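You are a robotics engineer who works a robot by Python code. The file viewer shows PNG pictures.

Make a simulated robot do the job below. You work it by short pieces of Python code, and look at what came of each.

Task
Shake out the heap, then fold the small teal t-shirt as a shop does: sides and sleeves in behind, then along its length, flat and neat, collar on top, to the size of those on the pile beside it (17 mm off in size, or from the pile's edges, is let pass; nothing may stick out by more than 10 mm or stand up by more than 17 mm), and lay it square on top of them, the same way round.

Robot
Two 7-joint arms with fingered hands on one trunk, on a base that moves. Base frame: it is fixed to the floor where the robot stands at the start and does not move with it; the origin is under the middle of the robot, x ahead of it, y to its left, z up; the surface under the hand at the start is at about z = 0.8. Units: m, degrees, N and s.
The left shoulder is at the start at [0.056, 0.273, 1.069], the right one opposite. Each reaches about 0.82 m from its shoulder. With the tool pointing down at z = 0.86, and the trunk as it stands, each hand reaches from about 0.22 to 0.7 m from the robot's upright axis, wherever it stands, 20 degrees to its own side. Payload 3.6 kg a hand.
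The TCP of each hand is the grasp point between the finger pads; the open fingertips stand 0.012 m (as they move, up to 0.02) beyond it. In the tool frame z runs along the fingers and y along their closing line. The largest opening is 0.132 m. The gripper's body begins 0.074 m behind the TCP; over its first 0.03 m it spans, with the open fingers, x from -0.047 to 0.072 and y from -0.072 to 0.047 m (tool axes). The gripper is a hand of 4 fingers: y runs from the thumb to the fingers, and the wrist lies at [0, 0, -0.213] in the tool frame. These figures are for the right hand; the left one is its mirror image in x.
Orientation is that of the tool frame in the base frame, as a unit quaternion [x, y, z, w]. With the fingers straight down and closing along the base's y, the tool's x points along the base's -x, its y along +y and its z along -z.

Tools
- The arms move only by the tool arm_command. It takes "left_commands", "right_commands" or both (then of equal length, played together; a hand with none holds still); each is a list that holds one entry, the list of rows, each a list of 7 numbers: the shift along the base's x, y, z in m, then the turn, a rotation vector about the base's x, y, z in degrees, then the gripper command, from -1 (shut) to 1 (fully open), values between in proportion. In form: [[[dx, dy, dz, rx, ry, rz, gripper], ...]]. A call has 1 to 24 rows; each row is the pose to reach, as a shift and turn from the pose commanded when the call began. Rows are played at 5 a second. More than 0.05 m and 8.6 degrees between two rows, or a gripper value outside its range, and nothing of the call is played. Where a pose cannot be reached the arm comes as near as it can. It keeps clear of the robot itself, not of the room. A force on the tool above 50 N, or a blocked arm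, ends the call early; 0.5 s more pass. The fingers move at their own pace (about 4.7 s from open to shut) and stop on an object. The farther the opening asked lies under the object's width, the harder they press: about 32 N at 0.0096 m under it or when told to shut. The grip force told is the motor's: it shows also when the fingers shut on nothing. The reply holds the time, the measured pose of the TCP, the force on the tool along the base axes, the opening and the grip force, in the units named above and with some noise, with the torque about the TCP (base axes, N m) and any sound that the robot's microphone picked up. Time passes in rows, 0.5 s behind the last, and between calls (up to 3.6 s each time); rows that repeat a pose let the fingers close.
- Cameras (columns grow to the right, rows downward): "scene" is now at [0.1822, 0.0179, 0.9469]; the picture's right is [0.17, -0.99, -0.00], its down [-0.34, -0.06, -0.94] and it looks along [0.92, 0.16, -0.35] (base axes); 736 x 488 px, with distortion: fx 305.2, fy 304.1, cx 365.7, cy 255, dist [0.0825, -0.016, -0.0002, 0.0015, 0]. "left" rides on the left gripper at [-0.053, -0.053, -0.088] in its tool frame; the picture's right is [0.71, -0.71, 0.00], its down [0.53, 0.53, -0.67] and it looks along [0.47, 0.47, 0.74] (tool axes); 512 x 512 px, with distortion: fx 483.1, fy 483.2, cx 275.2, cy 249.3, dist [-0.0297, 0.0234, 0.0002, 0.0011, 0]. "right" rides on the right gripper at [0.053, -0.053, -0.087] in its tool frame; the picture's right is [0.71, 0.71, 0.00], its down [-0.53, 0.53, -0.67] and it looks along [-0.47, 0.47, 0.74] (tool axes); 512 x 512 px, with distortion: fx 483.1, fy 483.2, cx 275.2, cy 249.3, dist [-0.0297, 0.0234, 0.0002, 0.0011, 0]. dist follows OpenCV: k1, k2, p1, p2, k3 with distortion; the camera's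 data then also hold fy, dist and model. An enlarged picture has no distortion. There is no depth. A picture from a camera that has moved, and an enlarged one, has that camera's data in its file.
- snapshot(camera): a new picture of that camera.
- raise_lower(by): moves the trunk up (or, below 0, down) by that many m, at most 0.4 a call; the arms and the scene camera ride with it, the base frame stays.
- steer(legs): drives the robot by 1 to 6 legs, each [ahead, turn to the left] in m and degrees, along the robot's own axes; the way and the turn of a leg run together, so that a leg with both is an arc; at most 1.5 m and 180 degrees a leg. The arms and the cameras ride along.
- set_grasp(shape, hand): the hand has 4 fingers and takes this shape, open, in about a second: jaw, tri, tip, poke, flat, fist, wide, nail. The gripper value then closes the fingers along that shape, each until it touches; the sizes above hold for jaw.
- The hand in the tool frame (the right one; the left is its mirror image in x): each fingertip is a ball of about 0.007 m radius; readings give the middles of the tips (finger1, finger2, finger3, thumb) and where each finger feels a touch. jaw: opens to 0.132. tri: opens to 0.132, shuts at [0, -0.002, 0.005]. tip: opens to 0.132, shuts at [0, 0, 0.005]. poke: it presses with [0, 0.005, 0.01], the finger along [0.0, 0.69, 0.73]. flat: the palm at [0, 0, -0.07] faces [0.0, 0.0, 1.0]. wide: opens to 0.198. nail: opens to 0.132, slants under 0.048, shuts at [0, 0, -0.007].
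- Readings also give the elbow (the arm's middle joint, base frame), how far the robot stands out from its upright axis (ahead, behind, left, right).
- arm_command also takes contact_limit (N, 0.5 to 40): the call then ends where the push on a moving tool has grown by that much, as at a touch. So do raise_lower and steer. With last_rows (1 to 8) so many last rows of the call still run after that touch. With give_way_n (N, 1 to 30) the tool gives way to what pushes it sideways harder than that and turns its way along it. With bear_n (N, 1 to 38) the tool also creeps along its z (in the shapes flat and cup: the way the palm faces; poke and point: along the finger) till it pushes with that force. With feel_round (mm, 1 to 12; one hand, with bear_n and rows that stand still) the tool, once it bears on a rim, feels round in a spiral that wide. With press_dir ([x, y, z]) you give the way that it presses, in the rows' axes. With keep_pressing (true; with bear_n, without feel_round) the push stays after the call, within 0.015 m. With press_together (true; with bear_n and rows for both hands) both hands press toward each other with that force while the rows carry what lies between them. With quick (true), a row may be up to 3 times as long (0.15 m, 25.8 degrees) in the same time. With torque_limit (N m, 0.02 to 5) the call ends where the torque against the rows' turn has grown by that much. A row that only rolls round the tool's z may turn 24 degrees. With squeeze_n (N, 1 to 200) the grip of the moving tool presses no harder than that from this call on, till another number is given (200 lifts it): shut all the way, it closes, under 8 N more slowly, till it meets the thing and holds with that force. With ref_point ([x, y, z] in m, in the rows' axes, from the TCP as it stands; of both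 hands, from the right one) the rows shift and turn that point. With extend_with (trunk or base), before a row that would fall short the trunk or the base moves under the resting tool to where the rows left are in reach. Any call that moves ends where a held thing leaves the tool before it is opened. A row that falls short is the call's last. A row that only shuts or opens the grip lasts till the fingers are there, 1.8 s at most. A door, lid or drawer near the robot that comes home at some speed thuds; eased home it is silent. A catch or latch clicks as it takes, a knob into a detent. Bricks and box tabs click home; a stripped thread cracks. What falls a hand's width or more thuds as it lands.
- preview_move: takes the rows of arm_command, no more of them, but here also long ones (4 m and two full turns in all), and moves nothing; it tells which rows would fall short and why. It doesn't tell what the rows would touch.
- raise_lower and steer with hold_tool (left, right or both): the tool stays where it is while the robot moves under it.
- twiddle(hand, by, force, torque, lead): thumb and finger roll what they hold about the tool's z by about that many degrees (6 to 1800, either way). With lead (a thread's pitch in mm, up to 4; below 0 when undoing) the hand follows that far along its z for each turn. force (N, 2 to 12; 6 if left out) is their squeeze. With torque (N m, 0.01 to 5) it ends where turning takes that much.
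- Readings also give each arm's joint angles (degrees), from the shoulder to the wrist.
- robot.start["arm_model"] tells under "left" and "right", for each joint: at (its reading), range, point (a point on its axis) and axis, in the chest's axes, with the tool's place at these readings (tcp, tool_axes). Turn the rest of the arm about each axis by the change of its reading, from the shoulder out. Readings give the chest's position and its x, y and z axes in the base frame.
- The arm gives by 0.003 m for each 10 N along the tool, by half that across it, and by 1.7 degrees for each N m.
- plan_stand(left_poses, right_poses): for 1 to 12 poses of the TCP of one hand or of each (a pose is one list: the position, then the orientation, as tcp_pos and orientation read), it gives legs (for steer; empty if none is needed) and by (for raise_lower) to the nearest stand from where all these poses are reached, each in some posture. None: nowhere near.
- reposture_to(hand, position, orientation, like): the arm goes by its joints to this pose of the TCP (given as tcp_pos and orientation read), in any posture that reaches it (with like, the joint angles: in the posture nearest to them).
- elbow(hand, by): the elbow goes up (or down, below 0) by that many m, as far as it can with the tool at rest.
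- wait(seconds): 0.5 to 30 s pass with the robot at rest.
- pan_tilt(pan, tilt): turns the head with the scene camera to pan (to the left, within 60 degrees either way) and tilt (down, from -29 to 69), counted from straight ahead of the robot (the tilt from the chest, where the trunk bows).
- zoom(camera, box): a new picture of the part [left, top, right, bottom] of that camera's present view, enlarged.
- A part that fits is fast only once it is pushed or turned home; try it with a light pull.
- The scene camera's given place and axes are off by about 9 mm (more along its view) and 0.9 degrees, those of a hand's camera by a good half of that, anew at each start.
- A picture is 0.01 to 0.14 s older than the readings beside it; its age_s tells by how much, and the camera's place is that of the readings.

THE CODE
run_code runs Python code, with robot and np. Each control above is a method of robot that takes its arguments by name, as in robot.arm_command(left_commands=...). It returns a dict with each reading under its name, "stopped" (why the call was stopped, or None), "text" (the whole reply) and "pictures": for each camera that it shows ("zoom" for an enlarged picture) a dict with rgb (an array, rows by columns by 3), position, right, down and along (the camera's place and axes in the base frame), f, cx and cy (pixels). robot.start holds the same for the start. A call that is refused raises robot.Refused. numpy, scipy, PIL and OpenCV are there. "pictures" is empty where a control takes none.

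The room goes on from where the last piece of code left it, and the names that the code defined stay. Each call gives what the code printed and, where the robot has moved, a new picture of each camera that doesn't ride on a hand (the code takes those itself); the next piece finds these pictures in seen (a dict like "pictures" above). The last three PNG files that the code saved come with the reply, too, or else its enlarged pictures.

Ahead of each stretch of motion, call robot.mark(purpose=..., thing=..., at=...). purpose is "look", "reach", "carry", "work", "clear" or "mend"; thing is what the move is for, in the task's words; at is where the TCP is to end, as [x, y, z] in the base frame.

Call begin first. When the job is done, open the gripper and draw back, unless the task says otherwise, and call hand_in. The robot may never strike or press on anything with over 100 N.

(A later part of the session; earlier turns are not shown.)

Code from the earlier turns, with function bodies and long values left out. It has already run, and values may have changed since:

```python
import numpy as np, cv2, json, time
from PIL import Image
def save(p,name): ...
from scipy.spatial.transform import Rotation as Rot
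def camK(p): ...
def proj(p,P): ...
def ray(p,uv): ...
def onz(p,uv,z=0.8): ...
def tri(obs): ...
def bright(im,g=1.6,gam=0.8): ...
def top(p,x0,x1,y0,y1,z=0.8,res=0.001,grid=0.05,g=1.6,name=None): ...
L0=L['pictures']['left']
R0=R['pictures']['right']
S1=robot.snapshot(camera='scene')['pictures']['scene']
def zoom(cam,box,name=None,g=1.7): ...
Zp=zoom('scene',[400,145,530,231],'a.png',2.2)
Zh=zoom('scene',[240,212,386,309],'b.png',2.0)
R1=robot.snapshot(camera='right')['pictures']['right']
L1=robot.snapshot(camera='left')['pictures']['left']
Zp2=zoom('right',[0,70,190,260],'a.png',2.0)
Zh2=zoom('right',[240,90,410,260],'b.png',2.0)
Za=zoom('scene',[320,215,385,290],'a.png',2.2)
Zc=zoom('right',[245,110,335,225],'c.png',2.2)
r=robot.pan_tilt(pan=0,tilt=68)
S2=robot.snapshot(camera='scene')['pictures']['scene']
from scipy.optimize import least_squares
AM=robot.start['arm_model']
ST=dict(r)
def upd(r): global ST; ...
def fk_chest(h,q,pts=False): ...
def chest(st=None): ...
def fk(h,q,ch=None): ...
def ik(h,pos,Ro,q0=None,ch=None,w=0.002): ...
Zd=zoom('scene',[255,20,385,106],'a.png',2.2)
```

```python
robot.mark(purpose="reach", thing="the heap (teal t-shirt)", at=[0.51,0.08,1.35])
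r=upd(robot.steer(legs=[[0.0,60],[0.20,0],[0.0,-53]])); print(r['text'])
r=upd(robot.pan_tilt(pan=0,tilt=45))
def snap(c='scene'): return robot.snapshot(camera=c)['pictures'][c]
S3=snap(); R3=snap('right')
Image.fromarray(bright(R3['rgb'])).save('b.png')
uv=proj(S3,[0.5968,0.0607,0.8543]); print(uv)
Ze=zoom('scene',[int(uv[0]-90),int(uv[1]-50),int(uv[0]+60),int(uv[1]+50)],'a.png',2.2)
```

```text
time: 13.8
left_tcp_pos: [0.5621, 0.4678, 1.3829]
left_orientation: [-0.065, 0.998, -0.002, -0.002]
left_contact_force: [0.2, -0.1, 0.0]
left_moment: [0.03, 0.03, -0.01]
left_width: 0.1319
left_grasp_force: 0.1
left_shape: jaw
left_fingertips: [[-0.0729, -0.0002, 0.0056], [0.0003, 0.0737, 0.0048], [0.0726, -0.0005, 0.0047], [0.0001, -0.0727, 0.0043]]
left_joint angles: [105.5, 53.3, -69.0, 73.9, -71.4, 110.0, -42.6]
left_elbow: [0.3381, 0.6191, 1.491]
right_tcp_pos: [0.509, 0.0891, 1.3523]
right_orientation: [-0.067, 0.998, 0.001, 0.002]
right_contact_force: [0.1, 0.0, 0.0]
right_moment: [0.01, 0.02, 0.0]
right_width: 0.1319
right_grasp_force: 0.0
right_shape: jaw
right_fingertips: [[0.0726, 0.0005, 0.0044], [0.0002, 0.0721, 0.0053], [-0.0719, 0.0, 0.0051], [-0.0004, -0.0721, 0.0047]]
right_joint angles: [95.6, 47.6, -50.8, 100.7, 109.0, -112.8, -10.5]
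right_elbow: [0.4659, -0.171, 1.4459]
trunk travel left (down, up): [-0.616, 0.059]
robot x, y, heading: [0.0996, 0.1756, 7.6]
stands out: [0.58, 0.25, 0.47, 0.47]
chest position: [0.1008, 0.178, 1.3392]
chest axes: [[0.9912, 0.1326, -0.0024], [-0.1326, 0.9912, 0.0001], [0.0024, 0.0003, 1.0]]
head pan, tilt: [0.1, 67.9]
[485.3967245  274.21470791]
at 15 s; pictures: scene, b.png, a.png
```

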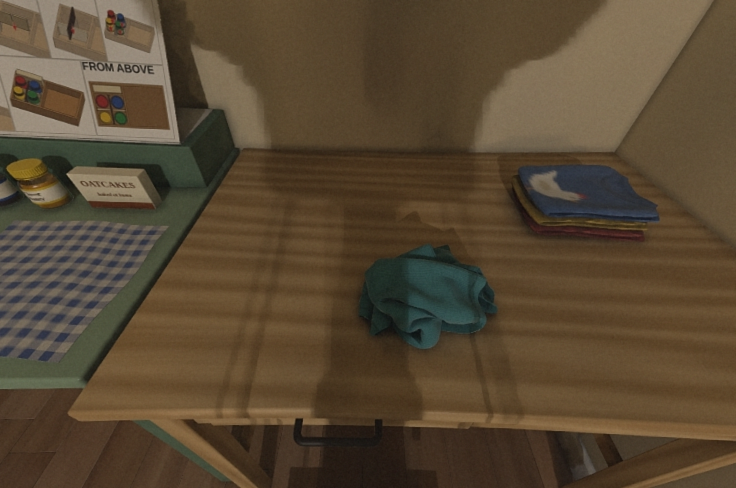

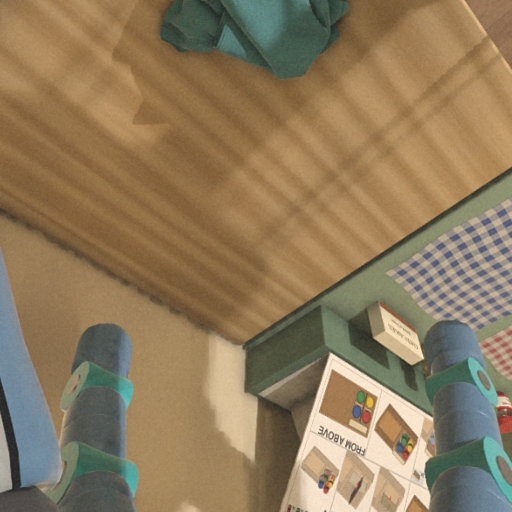

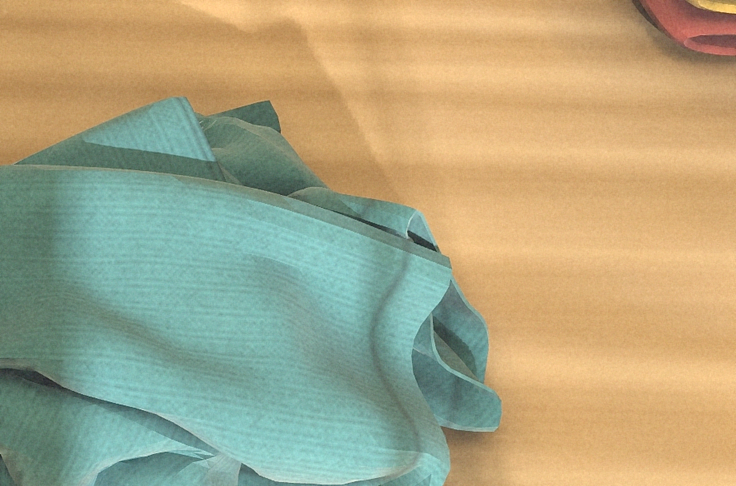

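```python
print('corner',tri([(Zh,(589,156)),(Zh2,(110,215)),(Ze,(450,258)),(Zd,(430,201))]))
print('corner band',tri([(Za,(357,170)),(Zc,(227,262)),(Ze,(407,243)),(Zd,(373,183))]))
print('sleeve top',tri([(Za,(362,131)),(Zc,(232,272)),(Ze,(415,210)),(Zd,(380,138))]))
print('sleeve low',tri([(Za,(477,384)),(Zc,(210,42)),(Ze,(497,430)),(Zd,(526,437))]))
print('left1',tri([(Zh,(100,412)),(Zh2,(468,236))]))
HD=7.4
RT=Rot.from_euler('z',HD,degrees=True).as_matrix()
def W(u,v,z): return RT@np.array([u,v,z],float)
def T(p): return np.asarray(p,float)@RT
RD=np.diag([-1.,1,-1])
def ori(yaw=0,tilt=0,tdir=0):
    """table frame: yaw about z, then fingers lean by tilt toward azimuth tdir"""
    ax=np.array([np.sin(np.radians(tdir)),-np.cos(np.radians(tdir)),0])
    return RT@Rot.from_rotvec(ax*np.radians(tilt)).as_matrix()@Rot.from_euler('z',yaw,degrees=True).as_matrix()@RD
def cur(h,st=None):
    st=st or ST
    return np.array(st[h+'_tcp_pos'],float),Rot.from_quat(st[h+'_orientation']).as_matrix()
def gv(w): return float(np.clip(w/0.132*2-1,-1,1))
GR={'left':1.0,'right':1.0}
CMD={h:cur(h) for h in GR}
def sync(*hs):
    for h in hs or GR: CMD[h]=cur(h)
def rows_from(h,poses):
    p0,R0=CMD[h]
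    return [[*map(float,p-p0),*map(float,np.degrees(Rot.from_matrix(Rq@R0.T).as_rotvec())),float(g)] for p,Rq,g in poses]
def plan(way,step=0.04,ang=7.0,ease=True,n=None):
    """way: {hand:[(pos,R,grip),...]} same number of waypoints; returns {hand:[poses]}"""
    hs=list(way); K=len(way[hs[0]])
    full={h:[(CMD[h][0],CMD[h][1],GR[h])]+[(np.array(p,float),Rq,g) for p,Rq,g in way[h]] for h in hs}
    seg=[]
    for k in range(K):
        d=1e-3
        for h in hs:
            a,b=full[h][k],full[h][k+1]
            d=max(d,np.linalg.norm(b[0]-a[0])/step,np.degrees(Rot.from_matrix(b[1]@a[1].T).magnitude())/ang)
        seg.append(d)
    cs=np.r_[0,np.cumsum(seg)]; tot=cs[-1]
    if n is None: n=max(1,int(np.ceil(tot+(1.0 if ease and tot>2 else 0))))
    wv=np.ones(n)
    if ease and n>3: wv[0]=wv[-1]=0.5
    ss=np.cumsum(wv)/wv.sum()*tot
    out={h:[] for h in hs}
    for s in ss:
        k=min(K-1,max(0,np.searchsorted(cs,s-1e-9)-1)); f=min(1,(s-cs[k])/seg[k])
        for h in hs:
            a,b=full[h][k],full[h][k+1]
            Rq=Rot.from_rotvec(Rot.from_matrix(b[1]@a[1].T).as_rotvec()*f).as_matrix()@a[1]
            out[h].append((a[0]+(b[0]-a[0])*f,Rq,b[2]))
    return out
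def brief(r):
    s='t=%.1f stopped=%s\n'%(r['time'],r['stopped'])
    for h in('left','right'):
        s+=' %s T=%s F=%s w=%.4f gf=%.1f q=%s elbowT=%s\n'%(h,np.round(T(r[h+'_tcp_pos']),4),r[h+'_contact_force'],r[h+'_width'],r[h+'_grasp_force'],r[h+'_joint angles'],np.round(T(r[h+'_elbow']),2))
    known=('time','left_','right_','trunk travel','robot x','stands out','chest ','head pan')
    s+=''.join(' > '+l+'\n' for l in r['text'].split('\n') if l and not l.startswith(known))
    s+=' chest %s'%np.round(T(r['chest position']),3)
    print(s)
def play(P,verbose=True,**kw):
    hs=list(P); n=len(P[hs[0]]); nc=int(np.ceil(n/24)); sz=int(np.ceil(n/nc))
    for i in range(0,n,sz):
        args={h+'_commands':[rows_from(h,P[h][i:i+sz])] for h in hs}
        r=upd(robot.arm_command(**args,**kw))
        bad=r['stopped'] is not None
        for h in hs:
            last=P[h][min(n,i+sz)-1]; GR[h]=last[2]
            p,Rq=cur(h); e=np.linalg.norm(p-last[0]); ea=np.degrees(Rot.from_matrix(Rq@last[1].T).magnitude())
            if bad or 'bear_n' in kw or e>0.006 or ea>3:
                CMD[h]=(p,Rq)
                if not bad and 'bear_n' not in kw: print('OFF',h,e,ea); bad=True
            else: CMD[h]=(last[0],last[1])
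        if bad: break
    if verbose: brief(r)
    return r
def prev(P,every=1):
    hs=list(P); n=len(P[hs[0]]); idx=sorted(set(np.linspace(0,n-1,min(n,24)).round().astype(int)))
    r=robot.preview_move(**{h+'_commands':[rows_from(h,[P[h][i] for i in idx])] for h in hs}); print(r['text']); return r
C=np.array([0.597,0.061,0.854]); print(T(C))
Rg=ori(0,35,83)
pre=C-Rg[:,2]*0.10
P=plan({'right':[(pre,Rg,gv(0.05)),(C+np.array([0,0.015,0]),Rg,gv(0.05))]})
print(len(P['right'])); prev(P)
q=None
for p,Rq,g in P['right'][::3]+P['right'][-1:]:
    q,e,ea=ik('right',p,Rq,q); print(q.round(),round(e,4),round(ea,1),T(fk('right',q)[2][3]).round(2))
```

```text
corner (array([0.59605501, 0.05863325, 0.85232918]), [0.0028529828462570826, 0.0029865634156451513, 0.00259812165781383, 0.005114919343977285])
corner band (array([0.59642814, 0.07264749, 0.85640365]), [0.0016403925014473496, 0.0029303822494557864, 0.0023290864573313986, 0.004301984052016324])
sleeve top (array([0.59523476, 0.07104912, 0.86989189]), [0.0026862400300372066, 0.002921034879729321, 0.0035583428482533546, 0.0063820653701235595])
sleeve low (array([0.56605427, 0.03464456, 0.80352133]), [0.0026814478348638113, 0.002460032955638766, 0.0017345077003037936, 0.005051657648543695])
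left1 (array([0.49634871, 0.21856803, 0.81036904]), [0.0014448799159559418, 0.0014448799159559275])
[ 0.59988422 -0.01639903  0.854     ]
15
every row is in reach
right fingertips at the last pose, as now bent (base frame): [[0.524, 0.071, 0.846], [0.587, 0.137, 0.892], [0.667, 0.086, 0.856], [0.605, 0.019, 0.81]]
[  92.   49.  -51.  103.  107. -110.  -11.] 0.0 0.0 [ 0.44 -0.24  1.43]
[ 74.  56. -51. 112.  97. -94. -19.] 0.0 0.0 [ 0.41 -0.3   1.36]
[ 56.  59. -53. 110.  88. -77. -33.] 0.0 0.0 [ 0.37 -0.34  1.29]
[ 42.  56. -53.  96.  89. -61. -53.] 0.0 0.0 [ 0.34 -0.34  1.23]
[ 37.  43. -54.  76.  91. -54. -71.] 0.0 0.0 [ 0.34 -0.29  1.17]
[ 38.  34. -56.  66.  89. -50. -74.] 0.0 0.0 [ 0.35 -0.25  1.14]
at 15 s; pictures: scene
```

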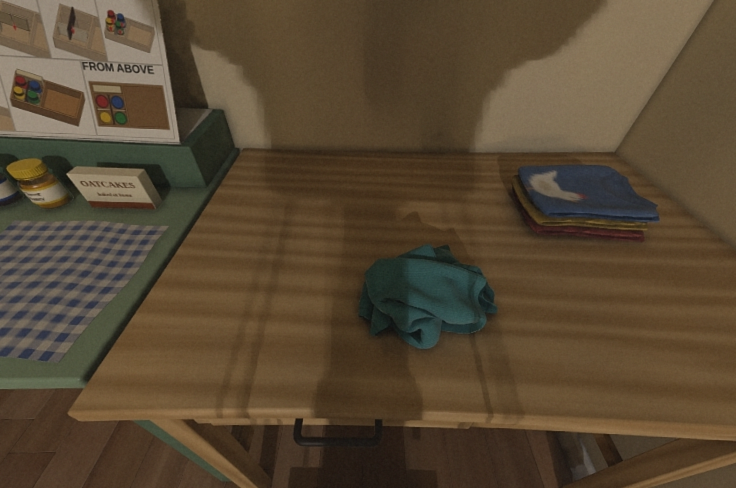

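```python
robot.mark(purpose="reach", thing="hem corner of the teal t-shirt", at=[0.592,0.075,0.853])
r=upd(robot.set_grasp(shape='tip',hand='right')); print(r['right_fingertips'],r['right_width'])
pre=C-Rg[:,2]*0.085
P=plan({'right':[(pre,Rg,gv(0.045))]})
r=play(P); print(r['right_fingertips'])
R4=snap('right'); S4=snap()
im=bright(R4['rgb']).copy(); uv=proj(R4,C); cv2.circle(im,tuple(uv.astype(int)),4,(255,0,0),1)
Image.fromarray(cv2.resize(im,None,fx=1.6,fy=1.6,interpolation=cv2.INTER_CUBIC)).save('a.png')
```

```text
[[0.0947, -0.0003, -0.0079], [0.0002, 0.0721, 0.0053], [-0.0935, -0.0008, -0.0084], [-0.0004, -0.0721, 0.0047]] 0.1321
t=19.7 stopped=None
 left T=[0.6168 0.3914 1.3834] F=[-0.2, 0.1, 0.1] w=0.1319 gf=0.1 q=[105.4, 53.3, -69.0, 74.0, -71.4, 109.9, -42.6] elbowT=[0.42 0.57 1.49]
 right T=[ 0.5933 -0.0647  0.9256] F=[0.0, -0.1, -0.1] w=0.0433 gf=0.0 q=[39.7, 51.0, -58.0, 81.5, 97.2, -52.2, -70.1] elbowT=[ 0.34 -0.32  1.2 ]
 > right joints allow a turn about the tool's z of: [270.0, -100.0]
 chest [0.122 0.164 1.34 ]
[[0.0923, -0.0001, -0.0053], [0.0, 0.0287, 0.0049], [-0.0923, -0.0002, -0.0054], [-0.0004, -0.0291, 0.0051]]
at 20 s; pictures: scene, a.png
```

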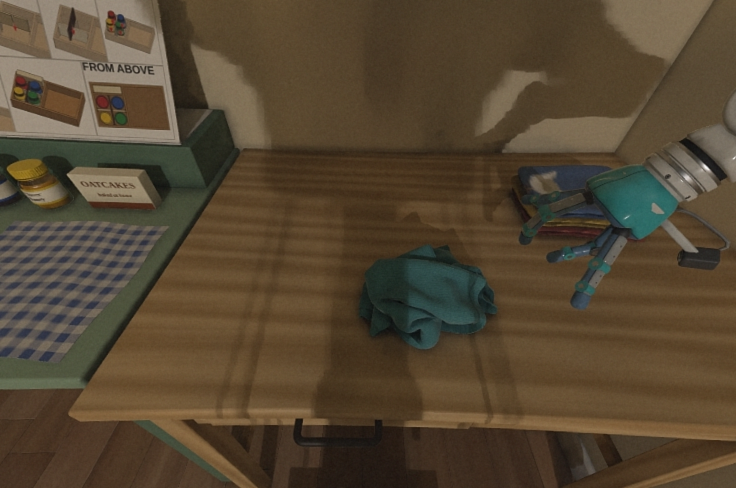

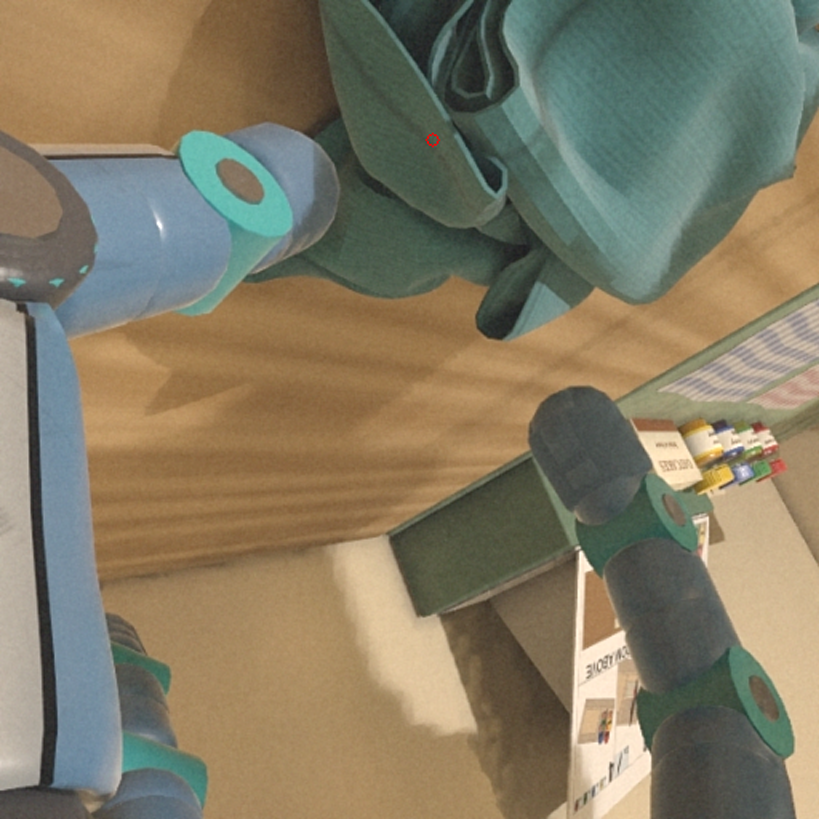

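```python
Zf=zoom('right',[215,0,385,170],'a.png',2.0)
Zg=zoom('scene',[440,215,640,348],'b.png',2.0)
def tips(h,st=None):
    st=st or ST
    p,Rq=cur(h,st); return p+np.array(st[h+'_fingertips'])@Rq.T
tp=tips('right'); print(tp); print(proj(Zg,tp)); print(proj(R4,tp)*1.6)
```

```text
[[ 5.05205000e-01 -8.23595268e-04  9.23643909e-01]
 [ 5.93004989e-01  3.84229971e-02  9.37914054e-01]
 [ 6.88305325e-01  1.90492869e-02  9.36154697e-01]
 [ 6.00775438e-01 -8.37506527e-03  9.04889798e-01]]
[[490.62839711 309.78160234]
 [316.12861758  79.91360094]
 [313.25769862 -62.24259776]
 [407.67982257 141.56552391]]
[[1179.72345812 -138.44826492]
 [ 555.91960497  454.94645977]
 [ 115.46851027  645.25493782]
 [ 286.11094786  248.55507882]]
at 20 s; pictures: a.png, b.png
```

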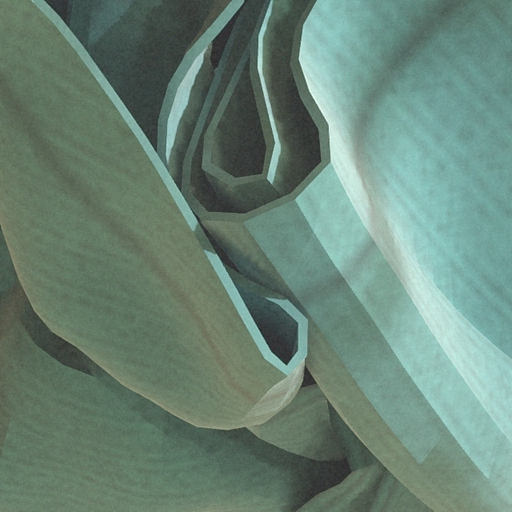

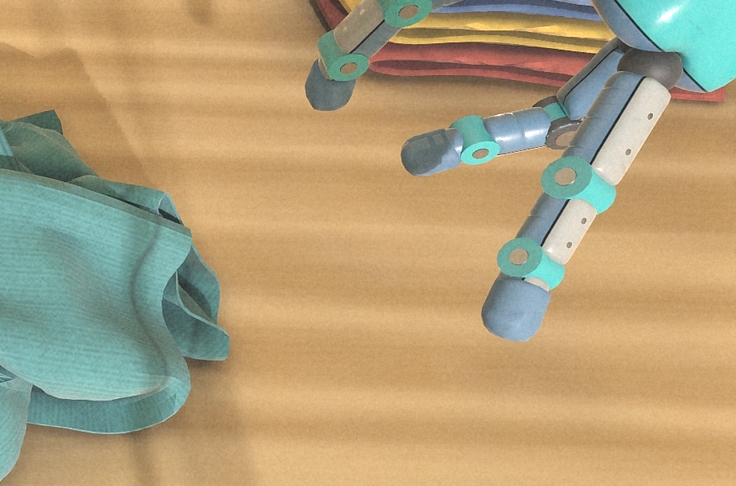

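```python
Zi=zoom('scene',[345,275,465,355],'a.png',2.4)
Zj=zoom('scene',[400,275,520,355],'b.png',2.4)
Zk=zoom('right',[190,0,512,322],'c.png',2.0)
```

```text
at 20 s; pictures: a.png, b.png, c.png
```

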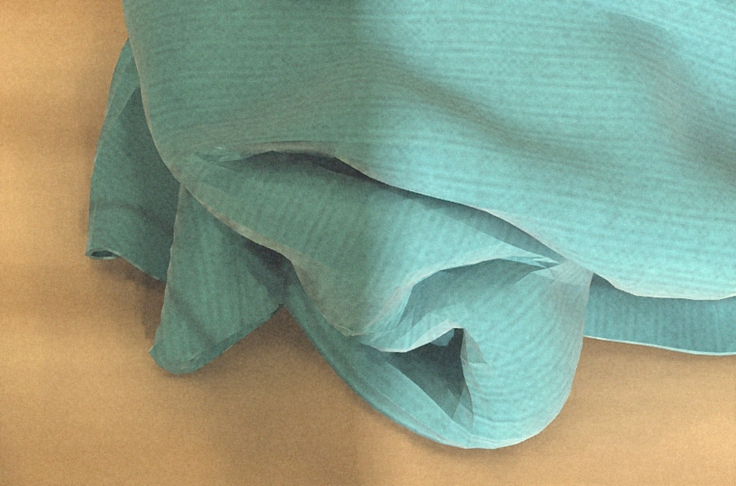

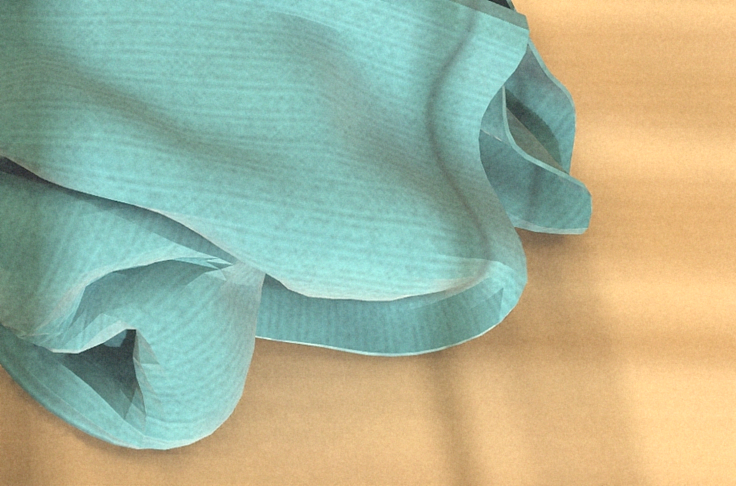

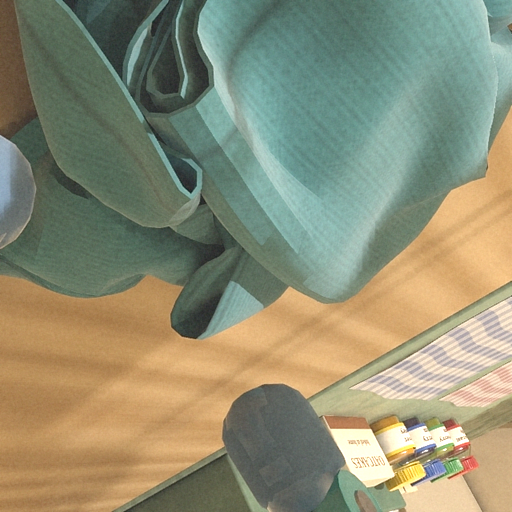

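```python
ST4=dict(ST)
def crop(p,uv,hw=60,sc=4,marks=()):
    im=bright(p['rgb'],2.0); u,v=int(uv[0]),int(uv[1])
    pad=cv2.copyMakeBorder(im,hw*2,hw*2,hw*2,hw*2,cv2.BORDER_CONSTANT)
    c=cv2.resize(pad[v+hw:v+3*hw,u+hw:u+3*hw],None,fx=sc,fy=sc,interpolation=cv2.INTER_CUBIC)
    for m,rad,col in marks:
        cv2.circle(c,(int((m[0]-u+hw+.5)*sc),int((m[1]-v+hw+.5)*sc)),int(rad*sc),col,1)
    cv2.putText(c,'%d,%d'%(u-hw,v-hw),(2,12),0,0.45,(255,255,0),1)
    return c
def tipmarks(p,st,h,i):
    t=tips(h,st)[i]; uv=proj(p,t); d=(t-p['position'])@p['along']; return uv,0.007*p['f']/d
ims=[]
for p,st,h,i in[(R0,robot.start,'right',2),(R0,robot.start,'right',1),(R4,ST4,'right',3),(R4,ST4,'right',1),(L0,robot.start,'left',1),(L0,robot.start,'left',2)]:
    uv,rad=tipmarks(p,st,h,i); print(h,i,uv,rad)
    ims.append(crop(p,uv,80,2,[(uv,rad,(255,0,0))]))
Image.fromarray(np.vstack([np.hstack(ims[:3]),np.hstack(ims[3:])])).save('a.png')
```

```text
right 2 [115.86880502 351.02134028] 21.971365776624005
right 1 [434.59951812 351.21078338] 21.963865511605253
right 3 [178.81934241 155.34692426] 31.881457169197734
right 1 [347.44975311 284.34153736] 25.413185318010918
left 1 [111.15518242 355.69267209] 22.00650642718642
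left 2 [436.29028955 353.35417086] 22.116913109327246
at 20 s; pictures: a.png
```

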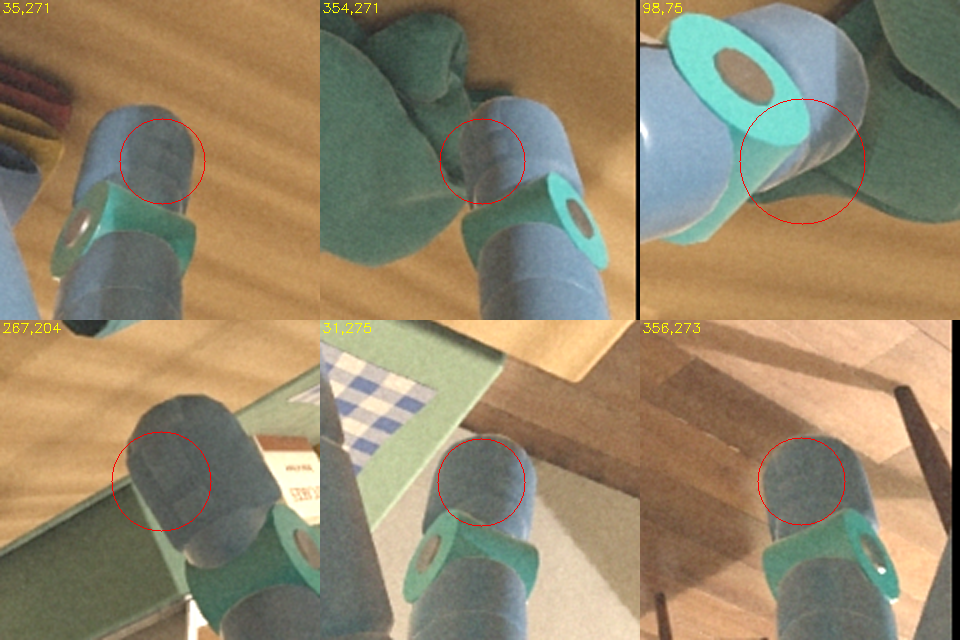

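```python
CAL={k:np.zeros(6) for k in('scene','left','right')}
def fix(p,cam,cal=None):
    c=(cal or CAL)[cam]; Rm=np.array([p['right'],p['down'],p['along']],float)
    q=dict(p); q['position']=np.array(p['position'])+c[:3]@Rm
    Rn=Rot.from_rotvec(c[3:]).as_matrix()@Rm
    q['right'],q['down'],q['along']=Rn; return q
# known points (told tool frame): (picture,cam,uv,X,sigma m)
KN=[(R0,'right',(107,351),tips('right',robot.start)[2],0.001),(R0,'right',(451,347),tips('right',robot.start)[1],0.001),
    (R4,'right',(178,112),tips('right',ST4)[3],0.0015),(R4,'right',(361,272),tips('right',ST4)[1],0.001),
    (L0,'left',(111,357),tips('left',robot.start)[1],0.001),(L0,'left',(441,356),tips('left',robot.start)[2],0.001),
    (Zg,'scene',(512,312),tips('right',ST4)[0],0.003),(Zg,'scene',(328,87),tips('right',ST4)[1],0.003),(Zg,'scene',(423,155),tips('right',ST4)[3],0.003)]
s,rr,ll='scene','right','left'
MT=[[(Zp,s,(343,215)),(Zp2,rr,(130,296))],[(Zp,s,(255,110)),(Zp2,rr,(105,420))],[(Zp,s,(305,239)),(Zp2,rr,(186,288))],
 [(Ze,s,(270,101)),(Zd,s,(318,76)),(Za,s,(312,58)),(Zc,rr,(74,432))],
 [(Za,s,(477,384)),(Zc,rr,(210,42)),(Ze,s,(497,430)),(Zd,s,(526,437))],
 [(Zh,s,(385,37)),(Ze,s,(185,97)),(Zd,s,(120,26)),(Zk,rr,(198,338)),(Zh2,rr,(166,390))],
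 [(Zh,s,(65,342)),(Zi,s,(87,255)),(Zh2,rr,(452,299))],
 [(Zh,s,(589,156)),(Zh2,rr,(110,215)),(Ze,s,(450,258)),(Zd,s,(430,201)),(Zf,rr,(245,215))],
 [(S1,s,(177,152)),(S3,s,(242,149)),(R1,rr,(325,405)),(R3,rr,(245,345))],
 [(L0,ll,(160,305)),(L1,ll,(195,167)),(S3,s,(70,412))]]
def calib(verbose=True):
    def un(x): return {k:x[6*i:6*i+6] for i,k in enumerate(('scene','left','right'))}
    def f(x):
        c=un(x); res=[]
        for k,sg in(('scene',1),('left',.6),('right',.6)):
            res+=list(c[k]/(np.array([.006,.006,.012,.01,.01,.01])*sg))
        for p,cam,uv,X,sg in KN:
            o,v=ray(fix(p,cam,c),[uv]); d=X-o; res+=list((d-v[0]*(d@v[0]))/sg)
        for m in MT:
            ob=[(fix(p,cam,c),uv) for p,cam,uv in m]; X,_=tri(ob)
            for p,uv in ob:
                o,v=ray(p,[uv]); d=X-o; res+=list((d-v[0]*(d@v[0]))/0.002)
        return np.array(res)
    so=least_squares(f,np.concatenate([CAL[k] for k in('scene','left','right')]),loss='soft_l1',x_scale=0.005,diff_step=None)
    CAL.update(un(so.x))
    if verbose:
        for k in CAL: print(k,(CAL[k][:3]*1000).round(1),np.degrees(CAL[k][3:]).round(2))
        for m in MT:
            X,e=tri([(fix(p,cam),uv) for p,cam,uv in m]); print(X.round(4),(np.array(e)*1000).round(1))
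calib()
```

```text
scene [-5.8  7.1 -3.1] [-0.78  0.06  1.15]
left [ 0.1 -0.5  2.2] [0.16 0.36 0.18]
right [-3.3  4.3 12. ] [-0.34 -0.83 -0.36]
[ 0.8379 -0.143   0.8625] [0.5 0.5]
[ 0.9186 -0.1126  0.8696] [0. 0.]
[ 0.8119 -0.1246  0.8639] [0.1 0.1]
[0.696  0.1106 0.8233] [0.2 0.  0.3 0.2]
[0.5619 0.0419 0.8099] [0.5 0.7 0.6 1.4]
[0.6346 0.1507 0.874 ] [0.3 0.7 0.2 1.3 1.8]
[0.5223 0.2496 0.8099] [0.9 0.6 0.4]
[0.5914 0.0664 0.8577] [1.1 0.9 0.6 0.6 0.5]
[1.0085 0.6566 0.8149] [3.3 3.1 1.6 2.4]
[0.3483 0.5655 0.7991] [1.1 1.2 1.1]
at 20 s; pictures: none, as the robot has not moved
```

```python
def onplane(p,uv,P0,n):
    c,v=ray(p,uv); n=np.array(n,float); t=((np.array(P0)-c)@n)/(v@n); return c+v*t[:,None]
Zf_=fix(Zf,'right')
print(onplane(Zf_,[(245,215),(292,195),(328,160),(322,115),(297,70),(305,10),(238,150),(275,150),(258,60),(190,190),(165,130),(290,370),(0,0)],[0,0.0664,0],[0,1,0]).round(4))
Ze_=fix(Ze,'scene')
print(onplane(Ze_,[(450,258),(450,275),(438,300),(418,325),(412,360),(425,400),(447,450)],[0,0.0664,0],[0,1,0]).round(4))
print(tri([(Zf_,(298,310)),(Ze_,(407,250))]))
```

```text
[[0.5909 0.0664 0.8575]
 [0.585  0.0664 0.8592]
 [0.5796 0.0664 0.8583]
 [0.5778 0.0664 0.8529]
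 [0.5779 0.0664 0.8457]
 [0.5739 0.0664 0.8397]
 [0.5882 0.0664 0.8496]
 [0.5844 0.0664 0.8528]
 [0.5813 0.0664 0.8411]
 [0.5955 0.0664 0.8499]
 [0.5951 0.0664 0.8406]
 [0.5941 0.0664 0.8781]
 [0.6075 0.0664 0.8069]]
[[0.5901 0.0664 0.8583]
 [0.585  0.0664 0.856 ]
 [0.5858 0.0664 0.8429]
 [0.5925 0.0664 0.8221]
 [0.5858 0.0664 0.8118]
 [0.5643 0.0664 0.8185]
 [0.5365 0.0664 0.831 ]]
(array([0.59157835, 0.08064542, 0.86147269]), [0.0024120342110738576, 0.002412034211073776])
at 20 s; pictures: none, as the robot has not moved
```

```python
G=np.array([0.583,0.079,0.856])
robot.mark(purpose="reach", thing="hem of the teal t-shirt", at=list(map(float,G)))
P=plan({'right':[(G-Rg[:,2]*0.03+np.array([0,-0.005,0]),Rg,gv(0.036)),(G,Rg,gv(0.036))]},step=0.02)
P['right']+= [(G,Rg,gv(0.036))]+[(G,Rg,-1.0)]*4
r=play(P); print(r['right_fingertips'])
R5=snap('right'); Image.fromarray(bright(R5['rgb'],2)).save('a.png')
zoom('scene',[420,215,600,335],'b.png',2.0);
```

```text
t=24.2 stopped=None
 left T=[0.6168 0.3914 1.3833] F=[-0.3, 0.2, 0.1] w=0.1319 gf=0.1 q=[105.4, 53.3, -69.0, 74.0, -71.4, 109.9, -42.5] elbowT=[0.42 0.57 1.49]
 right T=[0.5873 0.0036 0.8578] F=[0.0, 0.0, -0.1] w=0.0000 gf=32.1 q=[38.8, 37.9, -61.9, 71.7, 90.5, -46.4, -69.1] elbowT=[ 0.35 -0.27  1.15]
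 > right joints allow a turn about the tool's z of: [240.0, -100.0]
 chest [0.122 0.164 1.34 ]
[[0.0808, -0.0005, 0.0024], [0.0004, 0.0037, 0.0083], [-0.0808, -0.0009, 0.0026], [0.0003, -0.0054, 0.0072]]
at 24 s; pictures: scene, a.png, b.png
```

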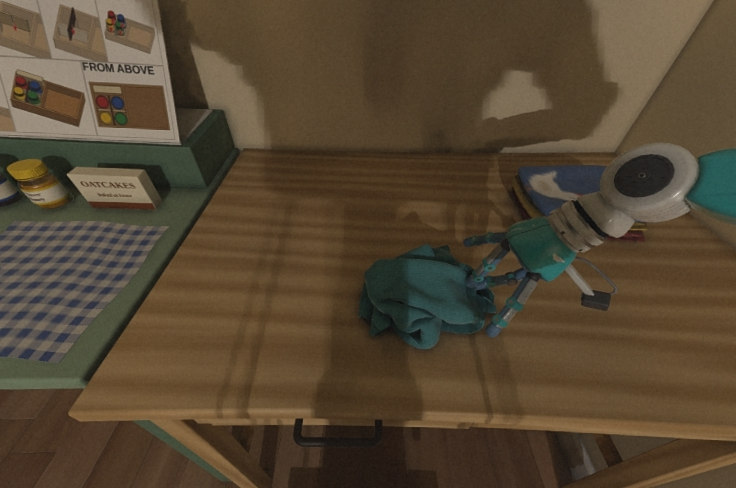

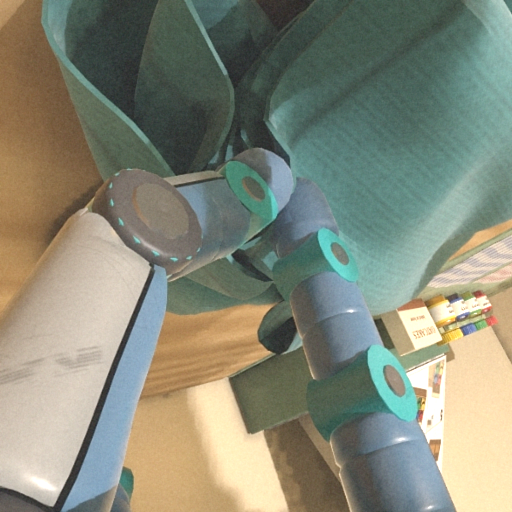

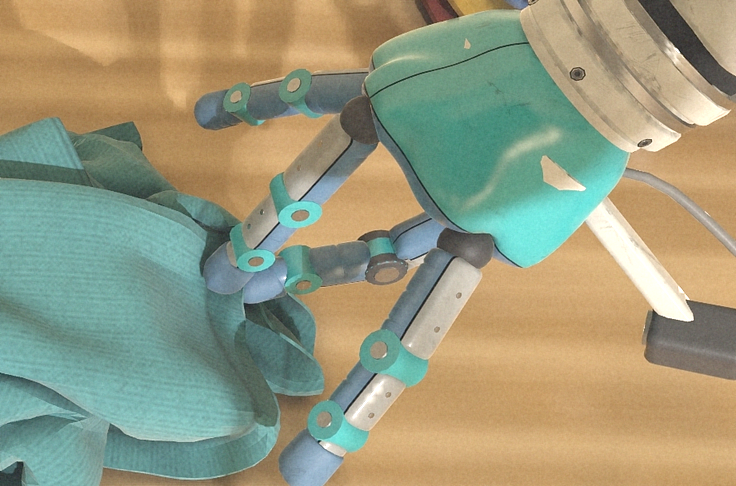

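```python
zoom('right',[200,110,370,280],'a.png',2.0)
zoom('scene',[450,255,525,305],'b.png',2.2);
print(r['text'])
```

```text
time: 24.2
left_tcp_pos: [0.5613, 0.4676, 1.3833]
left_orientation: [-0.064, 0.998, -0.002, -0.002]
left_contact_force: [-0.3, 0.2, 0.1]
left_mean force: [-0.23, 0.15, 0.1]
left_moment: [-0.02, -0.04, -0.01]
left_width: 0.1319
left_grasp_force: 0.1
left_shape: jaw
left_fingertips: [[-0.0729, -0.0002, 0.0056], [0.0003, 0.0737, 0.0048], [0.0726, -0.0005, 0.0047], [0.0001, -0.0727, 0.0043]]
left_joint angles: [105.4, 53.3, -69.0, 74.0, -71.4, 109.9, -42.5]
left_elbow: [0.3381, 0.6191, 1.491]
right_tcp_pos: [0.5819, 0.0792, 0.8578]
right_orientation: [-0.062, 0.951, 0.301, 0.016]
right_contact_force: [0.0, 0.0, -0.1]
right_mean force: [0.02, 0.05, -0.11]
right_moment: [0.01, 0.01, 0.0]
right_width: 0.0
right_grasp_force: 32.1
right_shape: tip
right_fingertips: [[0.0808, -0.0005, 0.0024], [0.0004, 0.0037, 0.0083], [-0.0808, -0.0009, 0.0026], [0.0003, -0.0054, 0.0072]]
right_joint angles: [38.8, 37.9, -61.9, 71.7, 90.5, -46.4, -69.1]
right_elbow: [0.3861, -0.218, 1.1548]
right joints allow a turn about the tool's z of: [240.0, -100.0]
trunk travel left (down, up): [-0.616, 0.059]
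robot x, y, heading: [0.0997, 0.1756, 7.6]
stands out: [0.58, 0.26, 0.47, 0.5]
chest position: [0.1002, 0.1782, 1.34]
chest axes: [[0.9912, 0.1325, -0.0019], [-0.1325, 0.9912, 0.0], [0.0018, 0.0002, 1.0]]
head pan, tilt: [0.0, 45.1]
at 24 s; pictures: a.png, b.png
```

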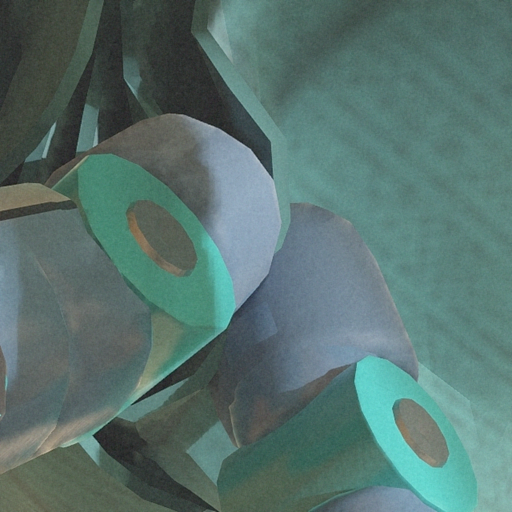

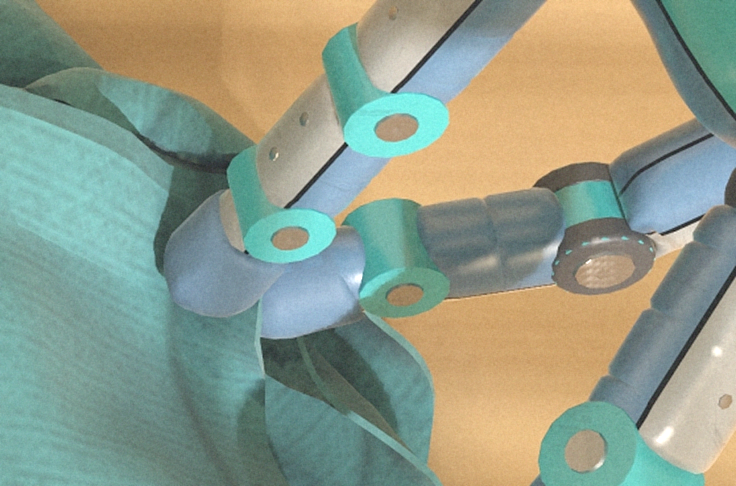

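```python
Hup=W(0.62,0.08,1.36)
robot.mark(purpose="work", thing="the heap: lift it to shake it out", at=list(map(float,Hup)))
P=plan({'right':[(G+np.array([0,0,0.12]),ori(0,25,83),-1.0)]},step=0.03)
r=play(P)
zoom('scene',[380,150,660,336],'b.png',2.0);
```

```text
t=25.7 stopped=None
 left T=[0.6168 0.3912 1.3833] F=[-0.2, 0.2, 0.1] w=0.1319 gf=0.1 q=[105.5, 53.3, -69.0, 73.9, -71.4, 109.9, -42.6] elbowT=[0.42 0.57 1.49]
 right T=[0.5877 0.0031 0.9781] F=[0.3, 0.2, -0.3] w=0.0000 gf=32.4 q=[51.5, 48.5, -64.9, 93.7, 82.0, -58.7, -41.1] elbowT=[ 0.39 -0.3   1.23]
 > right joints allow a turn about the tool's z of: [250.0, -130.0]
 chest [0.122 0.164 1.34 ]
at 26 s; pictures: scene, b.png
```

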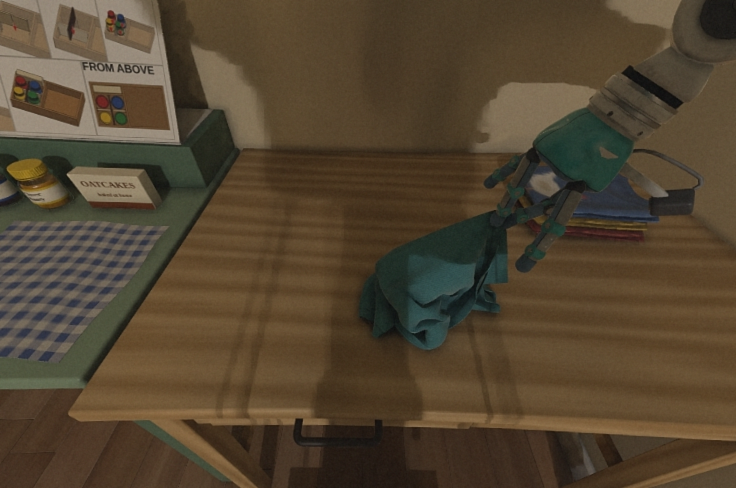

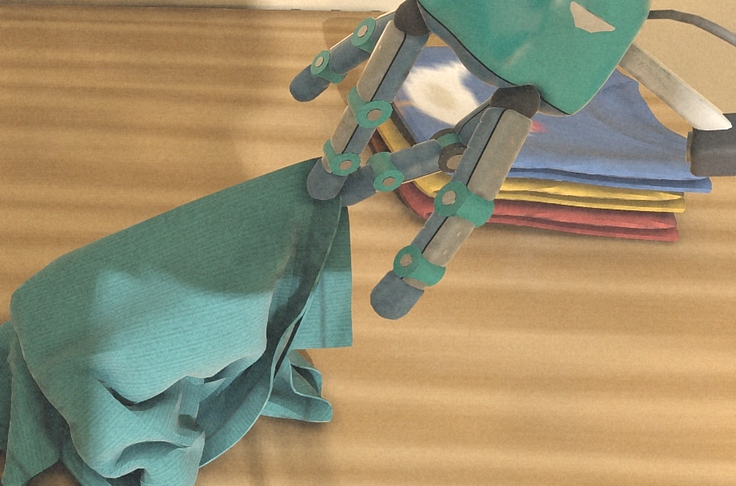

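```python
Hup=W(0.62,0.09,1.37); Rup=ori(-70,20,20)
P=plan({'right':[(W(0.60,0.08,1.15),ori(-30,20,50),-1.0),(Hup,Rup,-1.0)]},step=0.04)
prev(P)
r=play(P)
def shake(hs,amp,cyc=3):
    P={}
    for h in hs:
        p,Rq=CMD[h]; seq=[]
        for i in range(cyc): seq+=[(p+amp,Rq,GR[h]),(p-amp,Rq,GR[h])]
        seq+=[(p,Rq,GR[h])]*2; P[h]=seq
    return play(P,quick=True)
r=upd(robot.pan_tilt(pan=-5,tilt=15))
S5=snap(); Image.fromarray(bright(S5['rgb'],2)).save('a.png')
```

```text
every row is in reach
right fingertips at the last pose, as now bent (base frame): [[0.569, 0.236, 1.368], [0.608, 0.172, 1.364], [0.638, 0.103, 1.368], [0.6, 0.168, 1.363]]
t=29.6 stopped=None
 left T=[0.617  0.3914 1.3833] F=[-0.5, 0.0, -0.1] w=0.1319 gf=0.1 q=[105.5, 53.3, -69.0, 73.9, -71.4, 110.0, -42.6] elbowT=[0.42 0.57 1.49]
 right T=[0.6189 0.0903 1.371 ] F=[0.1, 0.0, -0.7] w=0.0000 gf=32.2 q=[99.0, 38.7, -53.1, 87.4, 87.8, -101.2, 50.0] elbowT=[ 0.45 -0.18  1.45]
 > right joints allow a turn about the tool's z of: [120.0, -220.0]
 chest [0.122 0.164 1.339]
at 31 s; pictures: scene, a.png
```

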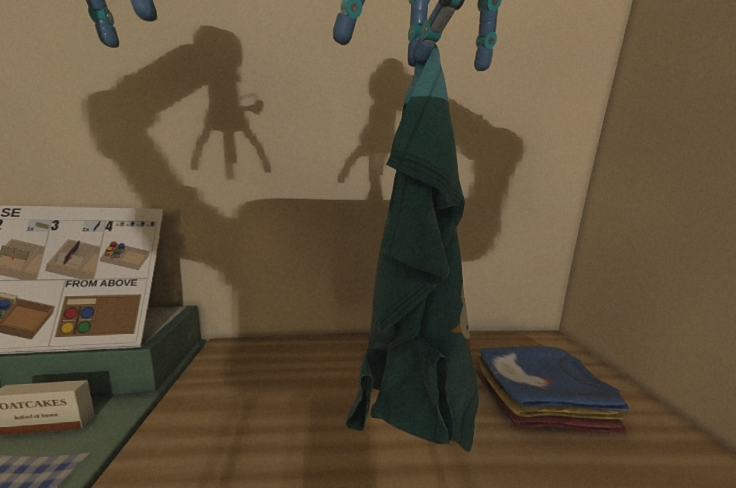

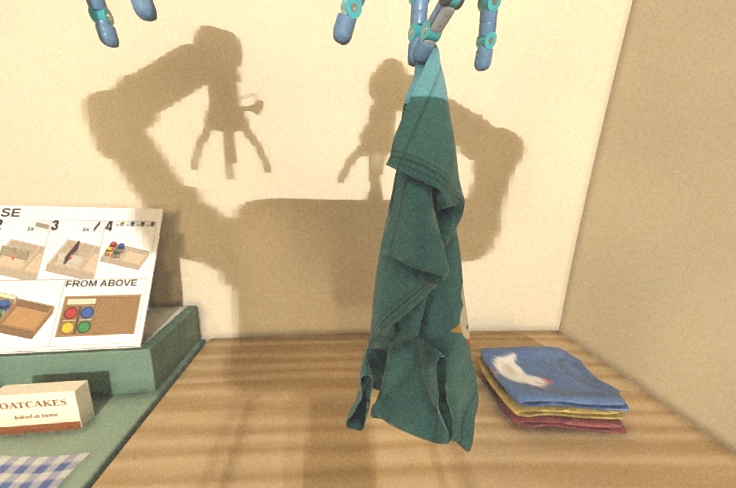

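```python
Z5a=zoom('scene',[300,30,560,250],'a.png',3.0)
Z5b=zoom('scene',[290,220,550,460],'b.png',3.2)
R6=snap('right'); L6=snap('left')
Image.fromarray(np.hstack([bright(L6['rgb'],2),bright(R6['rgb'],2)])).save('c.png')
```

```text
at 31 s; pictures: a.png, b.png, c.png
```

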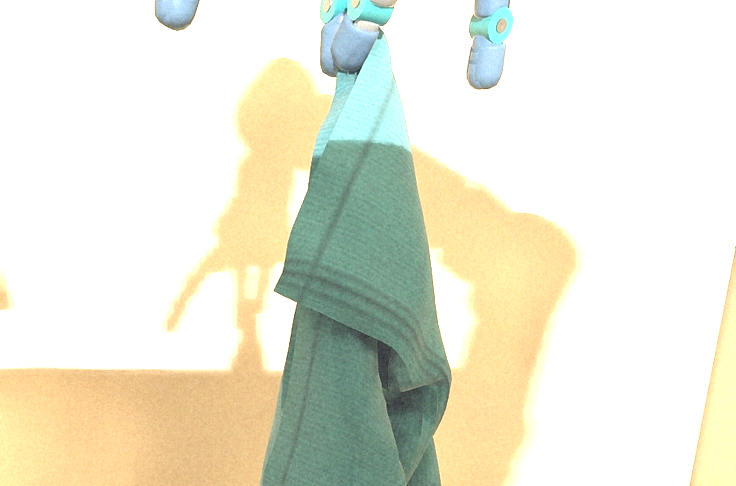

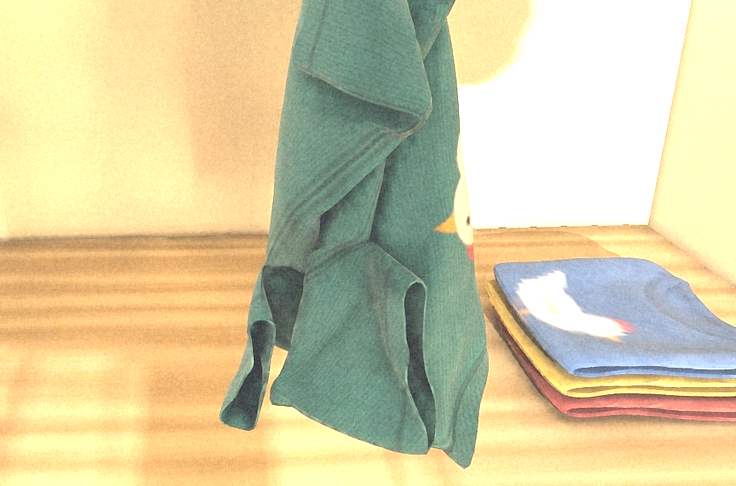

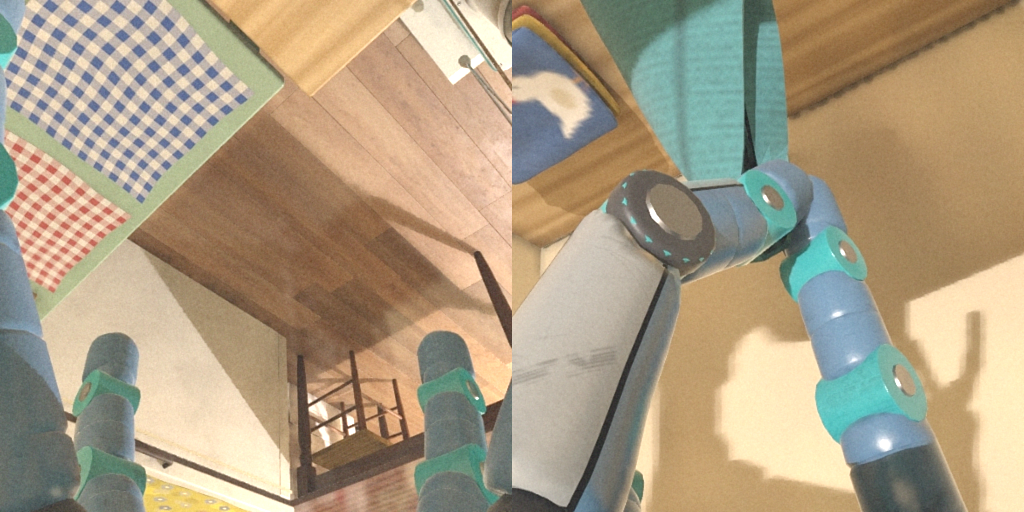

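```python
U=RT[:,0]; V=RT[:,1]; Z=np.array([0,0,1.])
B0=onplane(fix(Z5b,'scene'),[(297,68),(420,118),(222,420),(468,465)],W(0.62,0,0),U); print(T(B0).round(3))
A0=onplane(fix(Z5a,'scene'),[(275,288),(345,72)],W(0.62,0,0),U); print(T(A0).round(3))
def frame(z,y):
    z=np.array(z,float); z/=np.linalg.norm(z); y=np.array(y,float); y-=z*(y@z); y/=np.linalg.norm(y)
    return RT@np.c_[np.cross(y,z),y,z]
def chk(h,poses,q=None,every=2,ch=None):
    for p,Rq,g in poses[::every]+poses[-1:]:
        q,e,ea=ik(h,p,Rq,q,ch); print(T(p).round(2),q.round(),round(e,4),round(ea,1),T(fk(h,q,ch)[2][3]).round(2))
    return q
for yy in(1,-1):
    RL=frame([0.2,-1,-0.2],[yy,0,0])
    P=plan({'left':[(B0[0]-RL[:,2]*0.10,RL,gv(0.05))]}); print(len(P['left'])); chk('left',P['left'],every=4); prev(P)
```

```text
[[ 0.62   0.115  1.175]
 [ 0.62   0.046  1.147]
 [ 0.62   0.154  0.955]
 [ 0.62  -0.005  0.912]]
[[0.62  0.115 1.269]
 [0.62  0.089 1.356]]
17
[0.62 0.39 1.38] [104.  54. -68.  77. -72. 107. -43.] 0.0 0.0 [0.41 0.58 1.49]
[0.61 0.34 1.33] [ 92.  63. -60. 100. -78.  82. -49.] 0.0 0.0 [0.4  0.63 1.44]
[0.61 0.3  1.28] [ 76.  66. -56. 114. -87.  56. -62.] 0.0 0.0 [0.38 0.66 1.38]
[0.6  0.25 1.24] [ 59.  61. -53. 114. -88.  33. -91.] 0.0 0.0 [0.37 0.67 1.3 ]
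[0.6  0.21 1.19] [  40.   42.  -38.  102.  -71.   38. -142.] 0.0 0.0 [0.36 0.62 1.18]
[0.6  0.21 1.19] [  40.   42.  -38.  102.  -71.   38. -142.] 0.0 0.0 [0.36 0.62 1.18]
every row is in reach
left fingertips at the last pose, as now bent (base frame): [[0.571, 0.268, 1.267], [0.638, 0.305, 1.198], [0.567, 0.296, 1.123], [0.5, 0.259, 1.192]]
19
[0.62 0.39 1.38] [104.  53. -69.  73. -70. 109. -40.] 0.0 0.0 [0.42 0.57 1.49]
[0.61 0.35 1.34] [ 96.  52. -67.  72. -58. 100. -22.] 0.0 0.0 [0.43 0.58 1.45]
[0.61 0.31 1.29] [ 86.  55. -64.  78. -48.  83.  -7.] 0.0 0.0 [0.42 0.61 1.4 ]
[0.61 0.27 1.25] [ 73.  57. -63.  89. -41.  60.   5.] 0.0 0.0 [0.41 0.63 1.35]
[0.6  0.23 1.21] [ 60.  56. -63. 100. -37.  32.  13.] 0.0 0.0 [0.39 0.65 1.29]
[0.6  0.21 1.19] [ 56.  54. -63. 103. -36.  22.  15.] 0.0 0.0 [0.38 0.64 1.26]
every row is in reach
left fingertips at the last pose, as now bent (base frame): [[0.567, 0.297, 1.123], [0.5, 0.259, 1.192], [0.571, 0.268, 1.267], [0.638, 0.305, 1.198]]
at 31 s; pictures: scene
```

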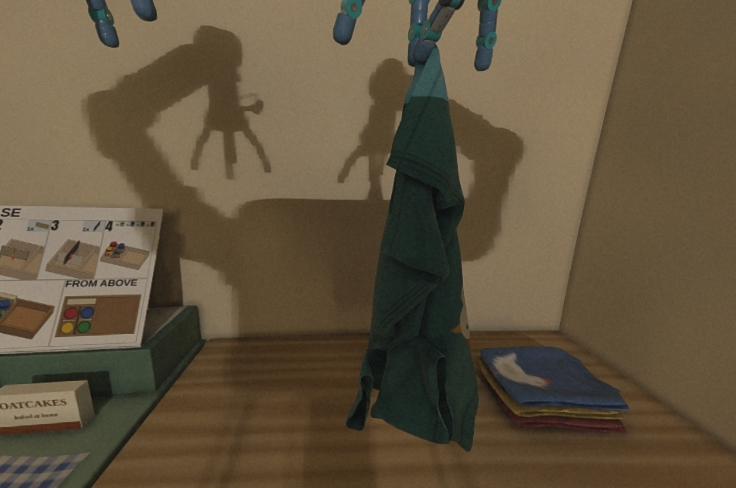

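```python
robot.mark(purpose="reach", thing="hem corner of the teal t-shirt", at=list(map(float,B0[0])))
upd(robot.set_grasp(shape='tip',hand='left'))
RL=frame([0.2,-1,-0.2],[-1,0,0])
P=plan({'left':[(B0[0]-RL[:,2]*0.095,RL,gv(0.04))]})
r=play(P)
L7=snap('left'); ST7=dict(ST)
Z7=zoom('scene',[230,170,480,336],'b.png',2.6)
im=bright(L7['rgb'],2).copy()
for du in(-0.04,-0.02,0,0.02,0.04):
    X=onplane(fix(Z5b,'scene'),[(297,68)],W(0.62+du,0,0),U)[0]
    uv=proj(fix(L7,'left'),X); cv2.circle(im,tuple(uv.astype(int)),3,(255,0,0),1); print(du,uv)
Image.fromarray(cv2.resize(im,None,fx=1.6,fy=1.6,interpolation=cv2.INTER_CUBIC)).save('a.png')
```

```text
t=37.2 stopped=None
 left T=[0.6006 0.2059 1.1951] F=[-0.6, -0.7, 0.3] w=0.0405 gf=0.0 q=[57.5, 53.9, -64.4, 103.4, -35.3, 20.7, 15.0] elbowT=[0.39 0.64 1.27]
 right T=[0.6189 0.0903 1.3711] F=[0.2, 0.1, -0.9] w=0.0000 gf=32.0 q=[99.0, 38.7, -53.1, 87.4, 87.8, -101.2, 50.0] elbowT=[ 0.45 -0.18  1.45]
 > left joints allow a turn about the tool's z of: [210.0, -240.0]
 chest [0.122 0.164 1.339]
-0.04 [227.3965767  168.37363814]
-0.02 [252.81799967 121.9871431 ]
0 [279.71402179  73.03508661]
0.02 [308.17316199  21.3353008 ]
0.04 [338.32701349 -33.40953047]
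at 37 s; pictures: scene, b.png, a.png
```

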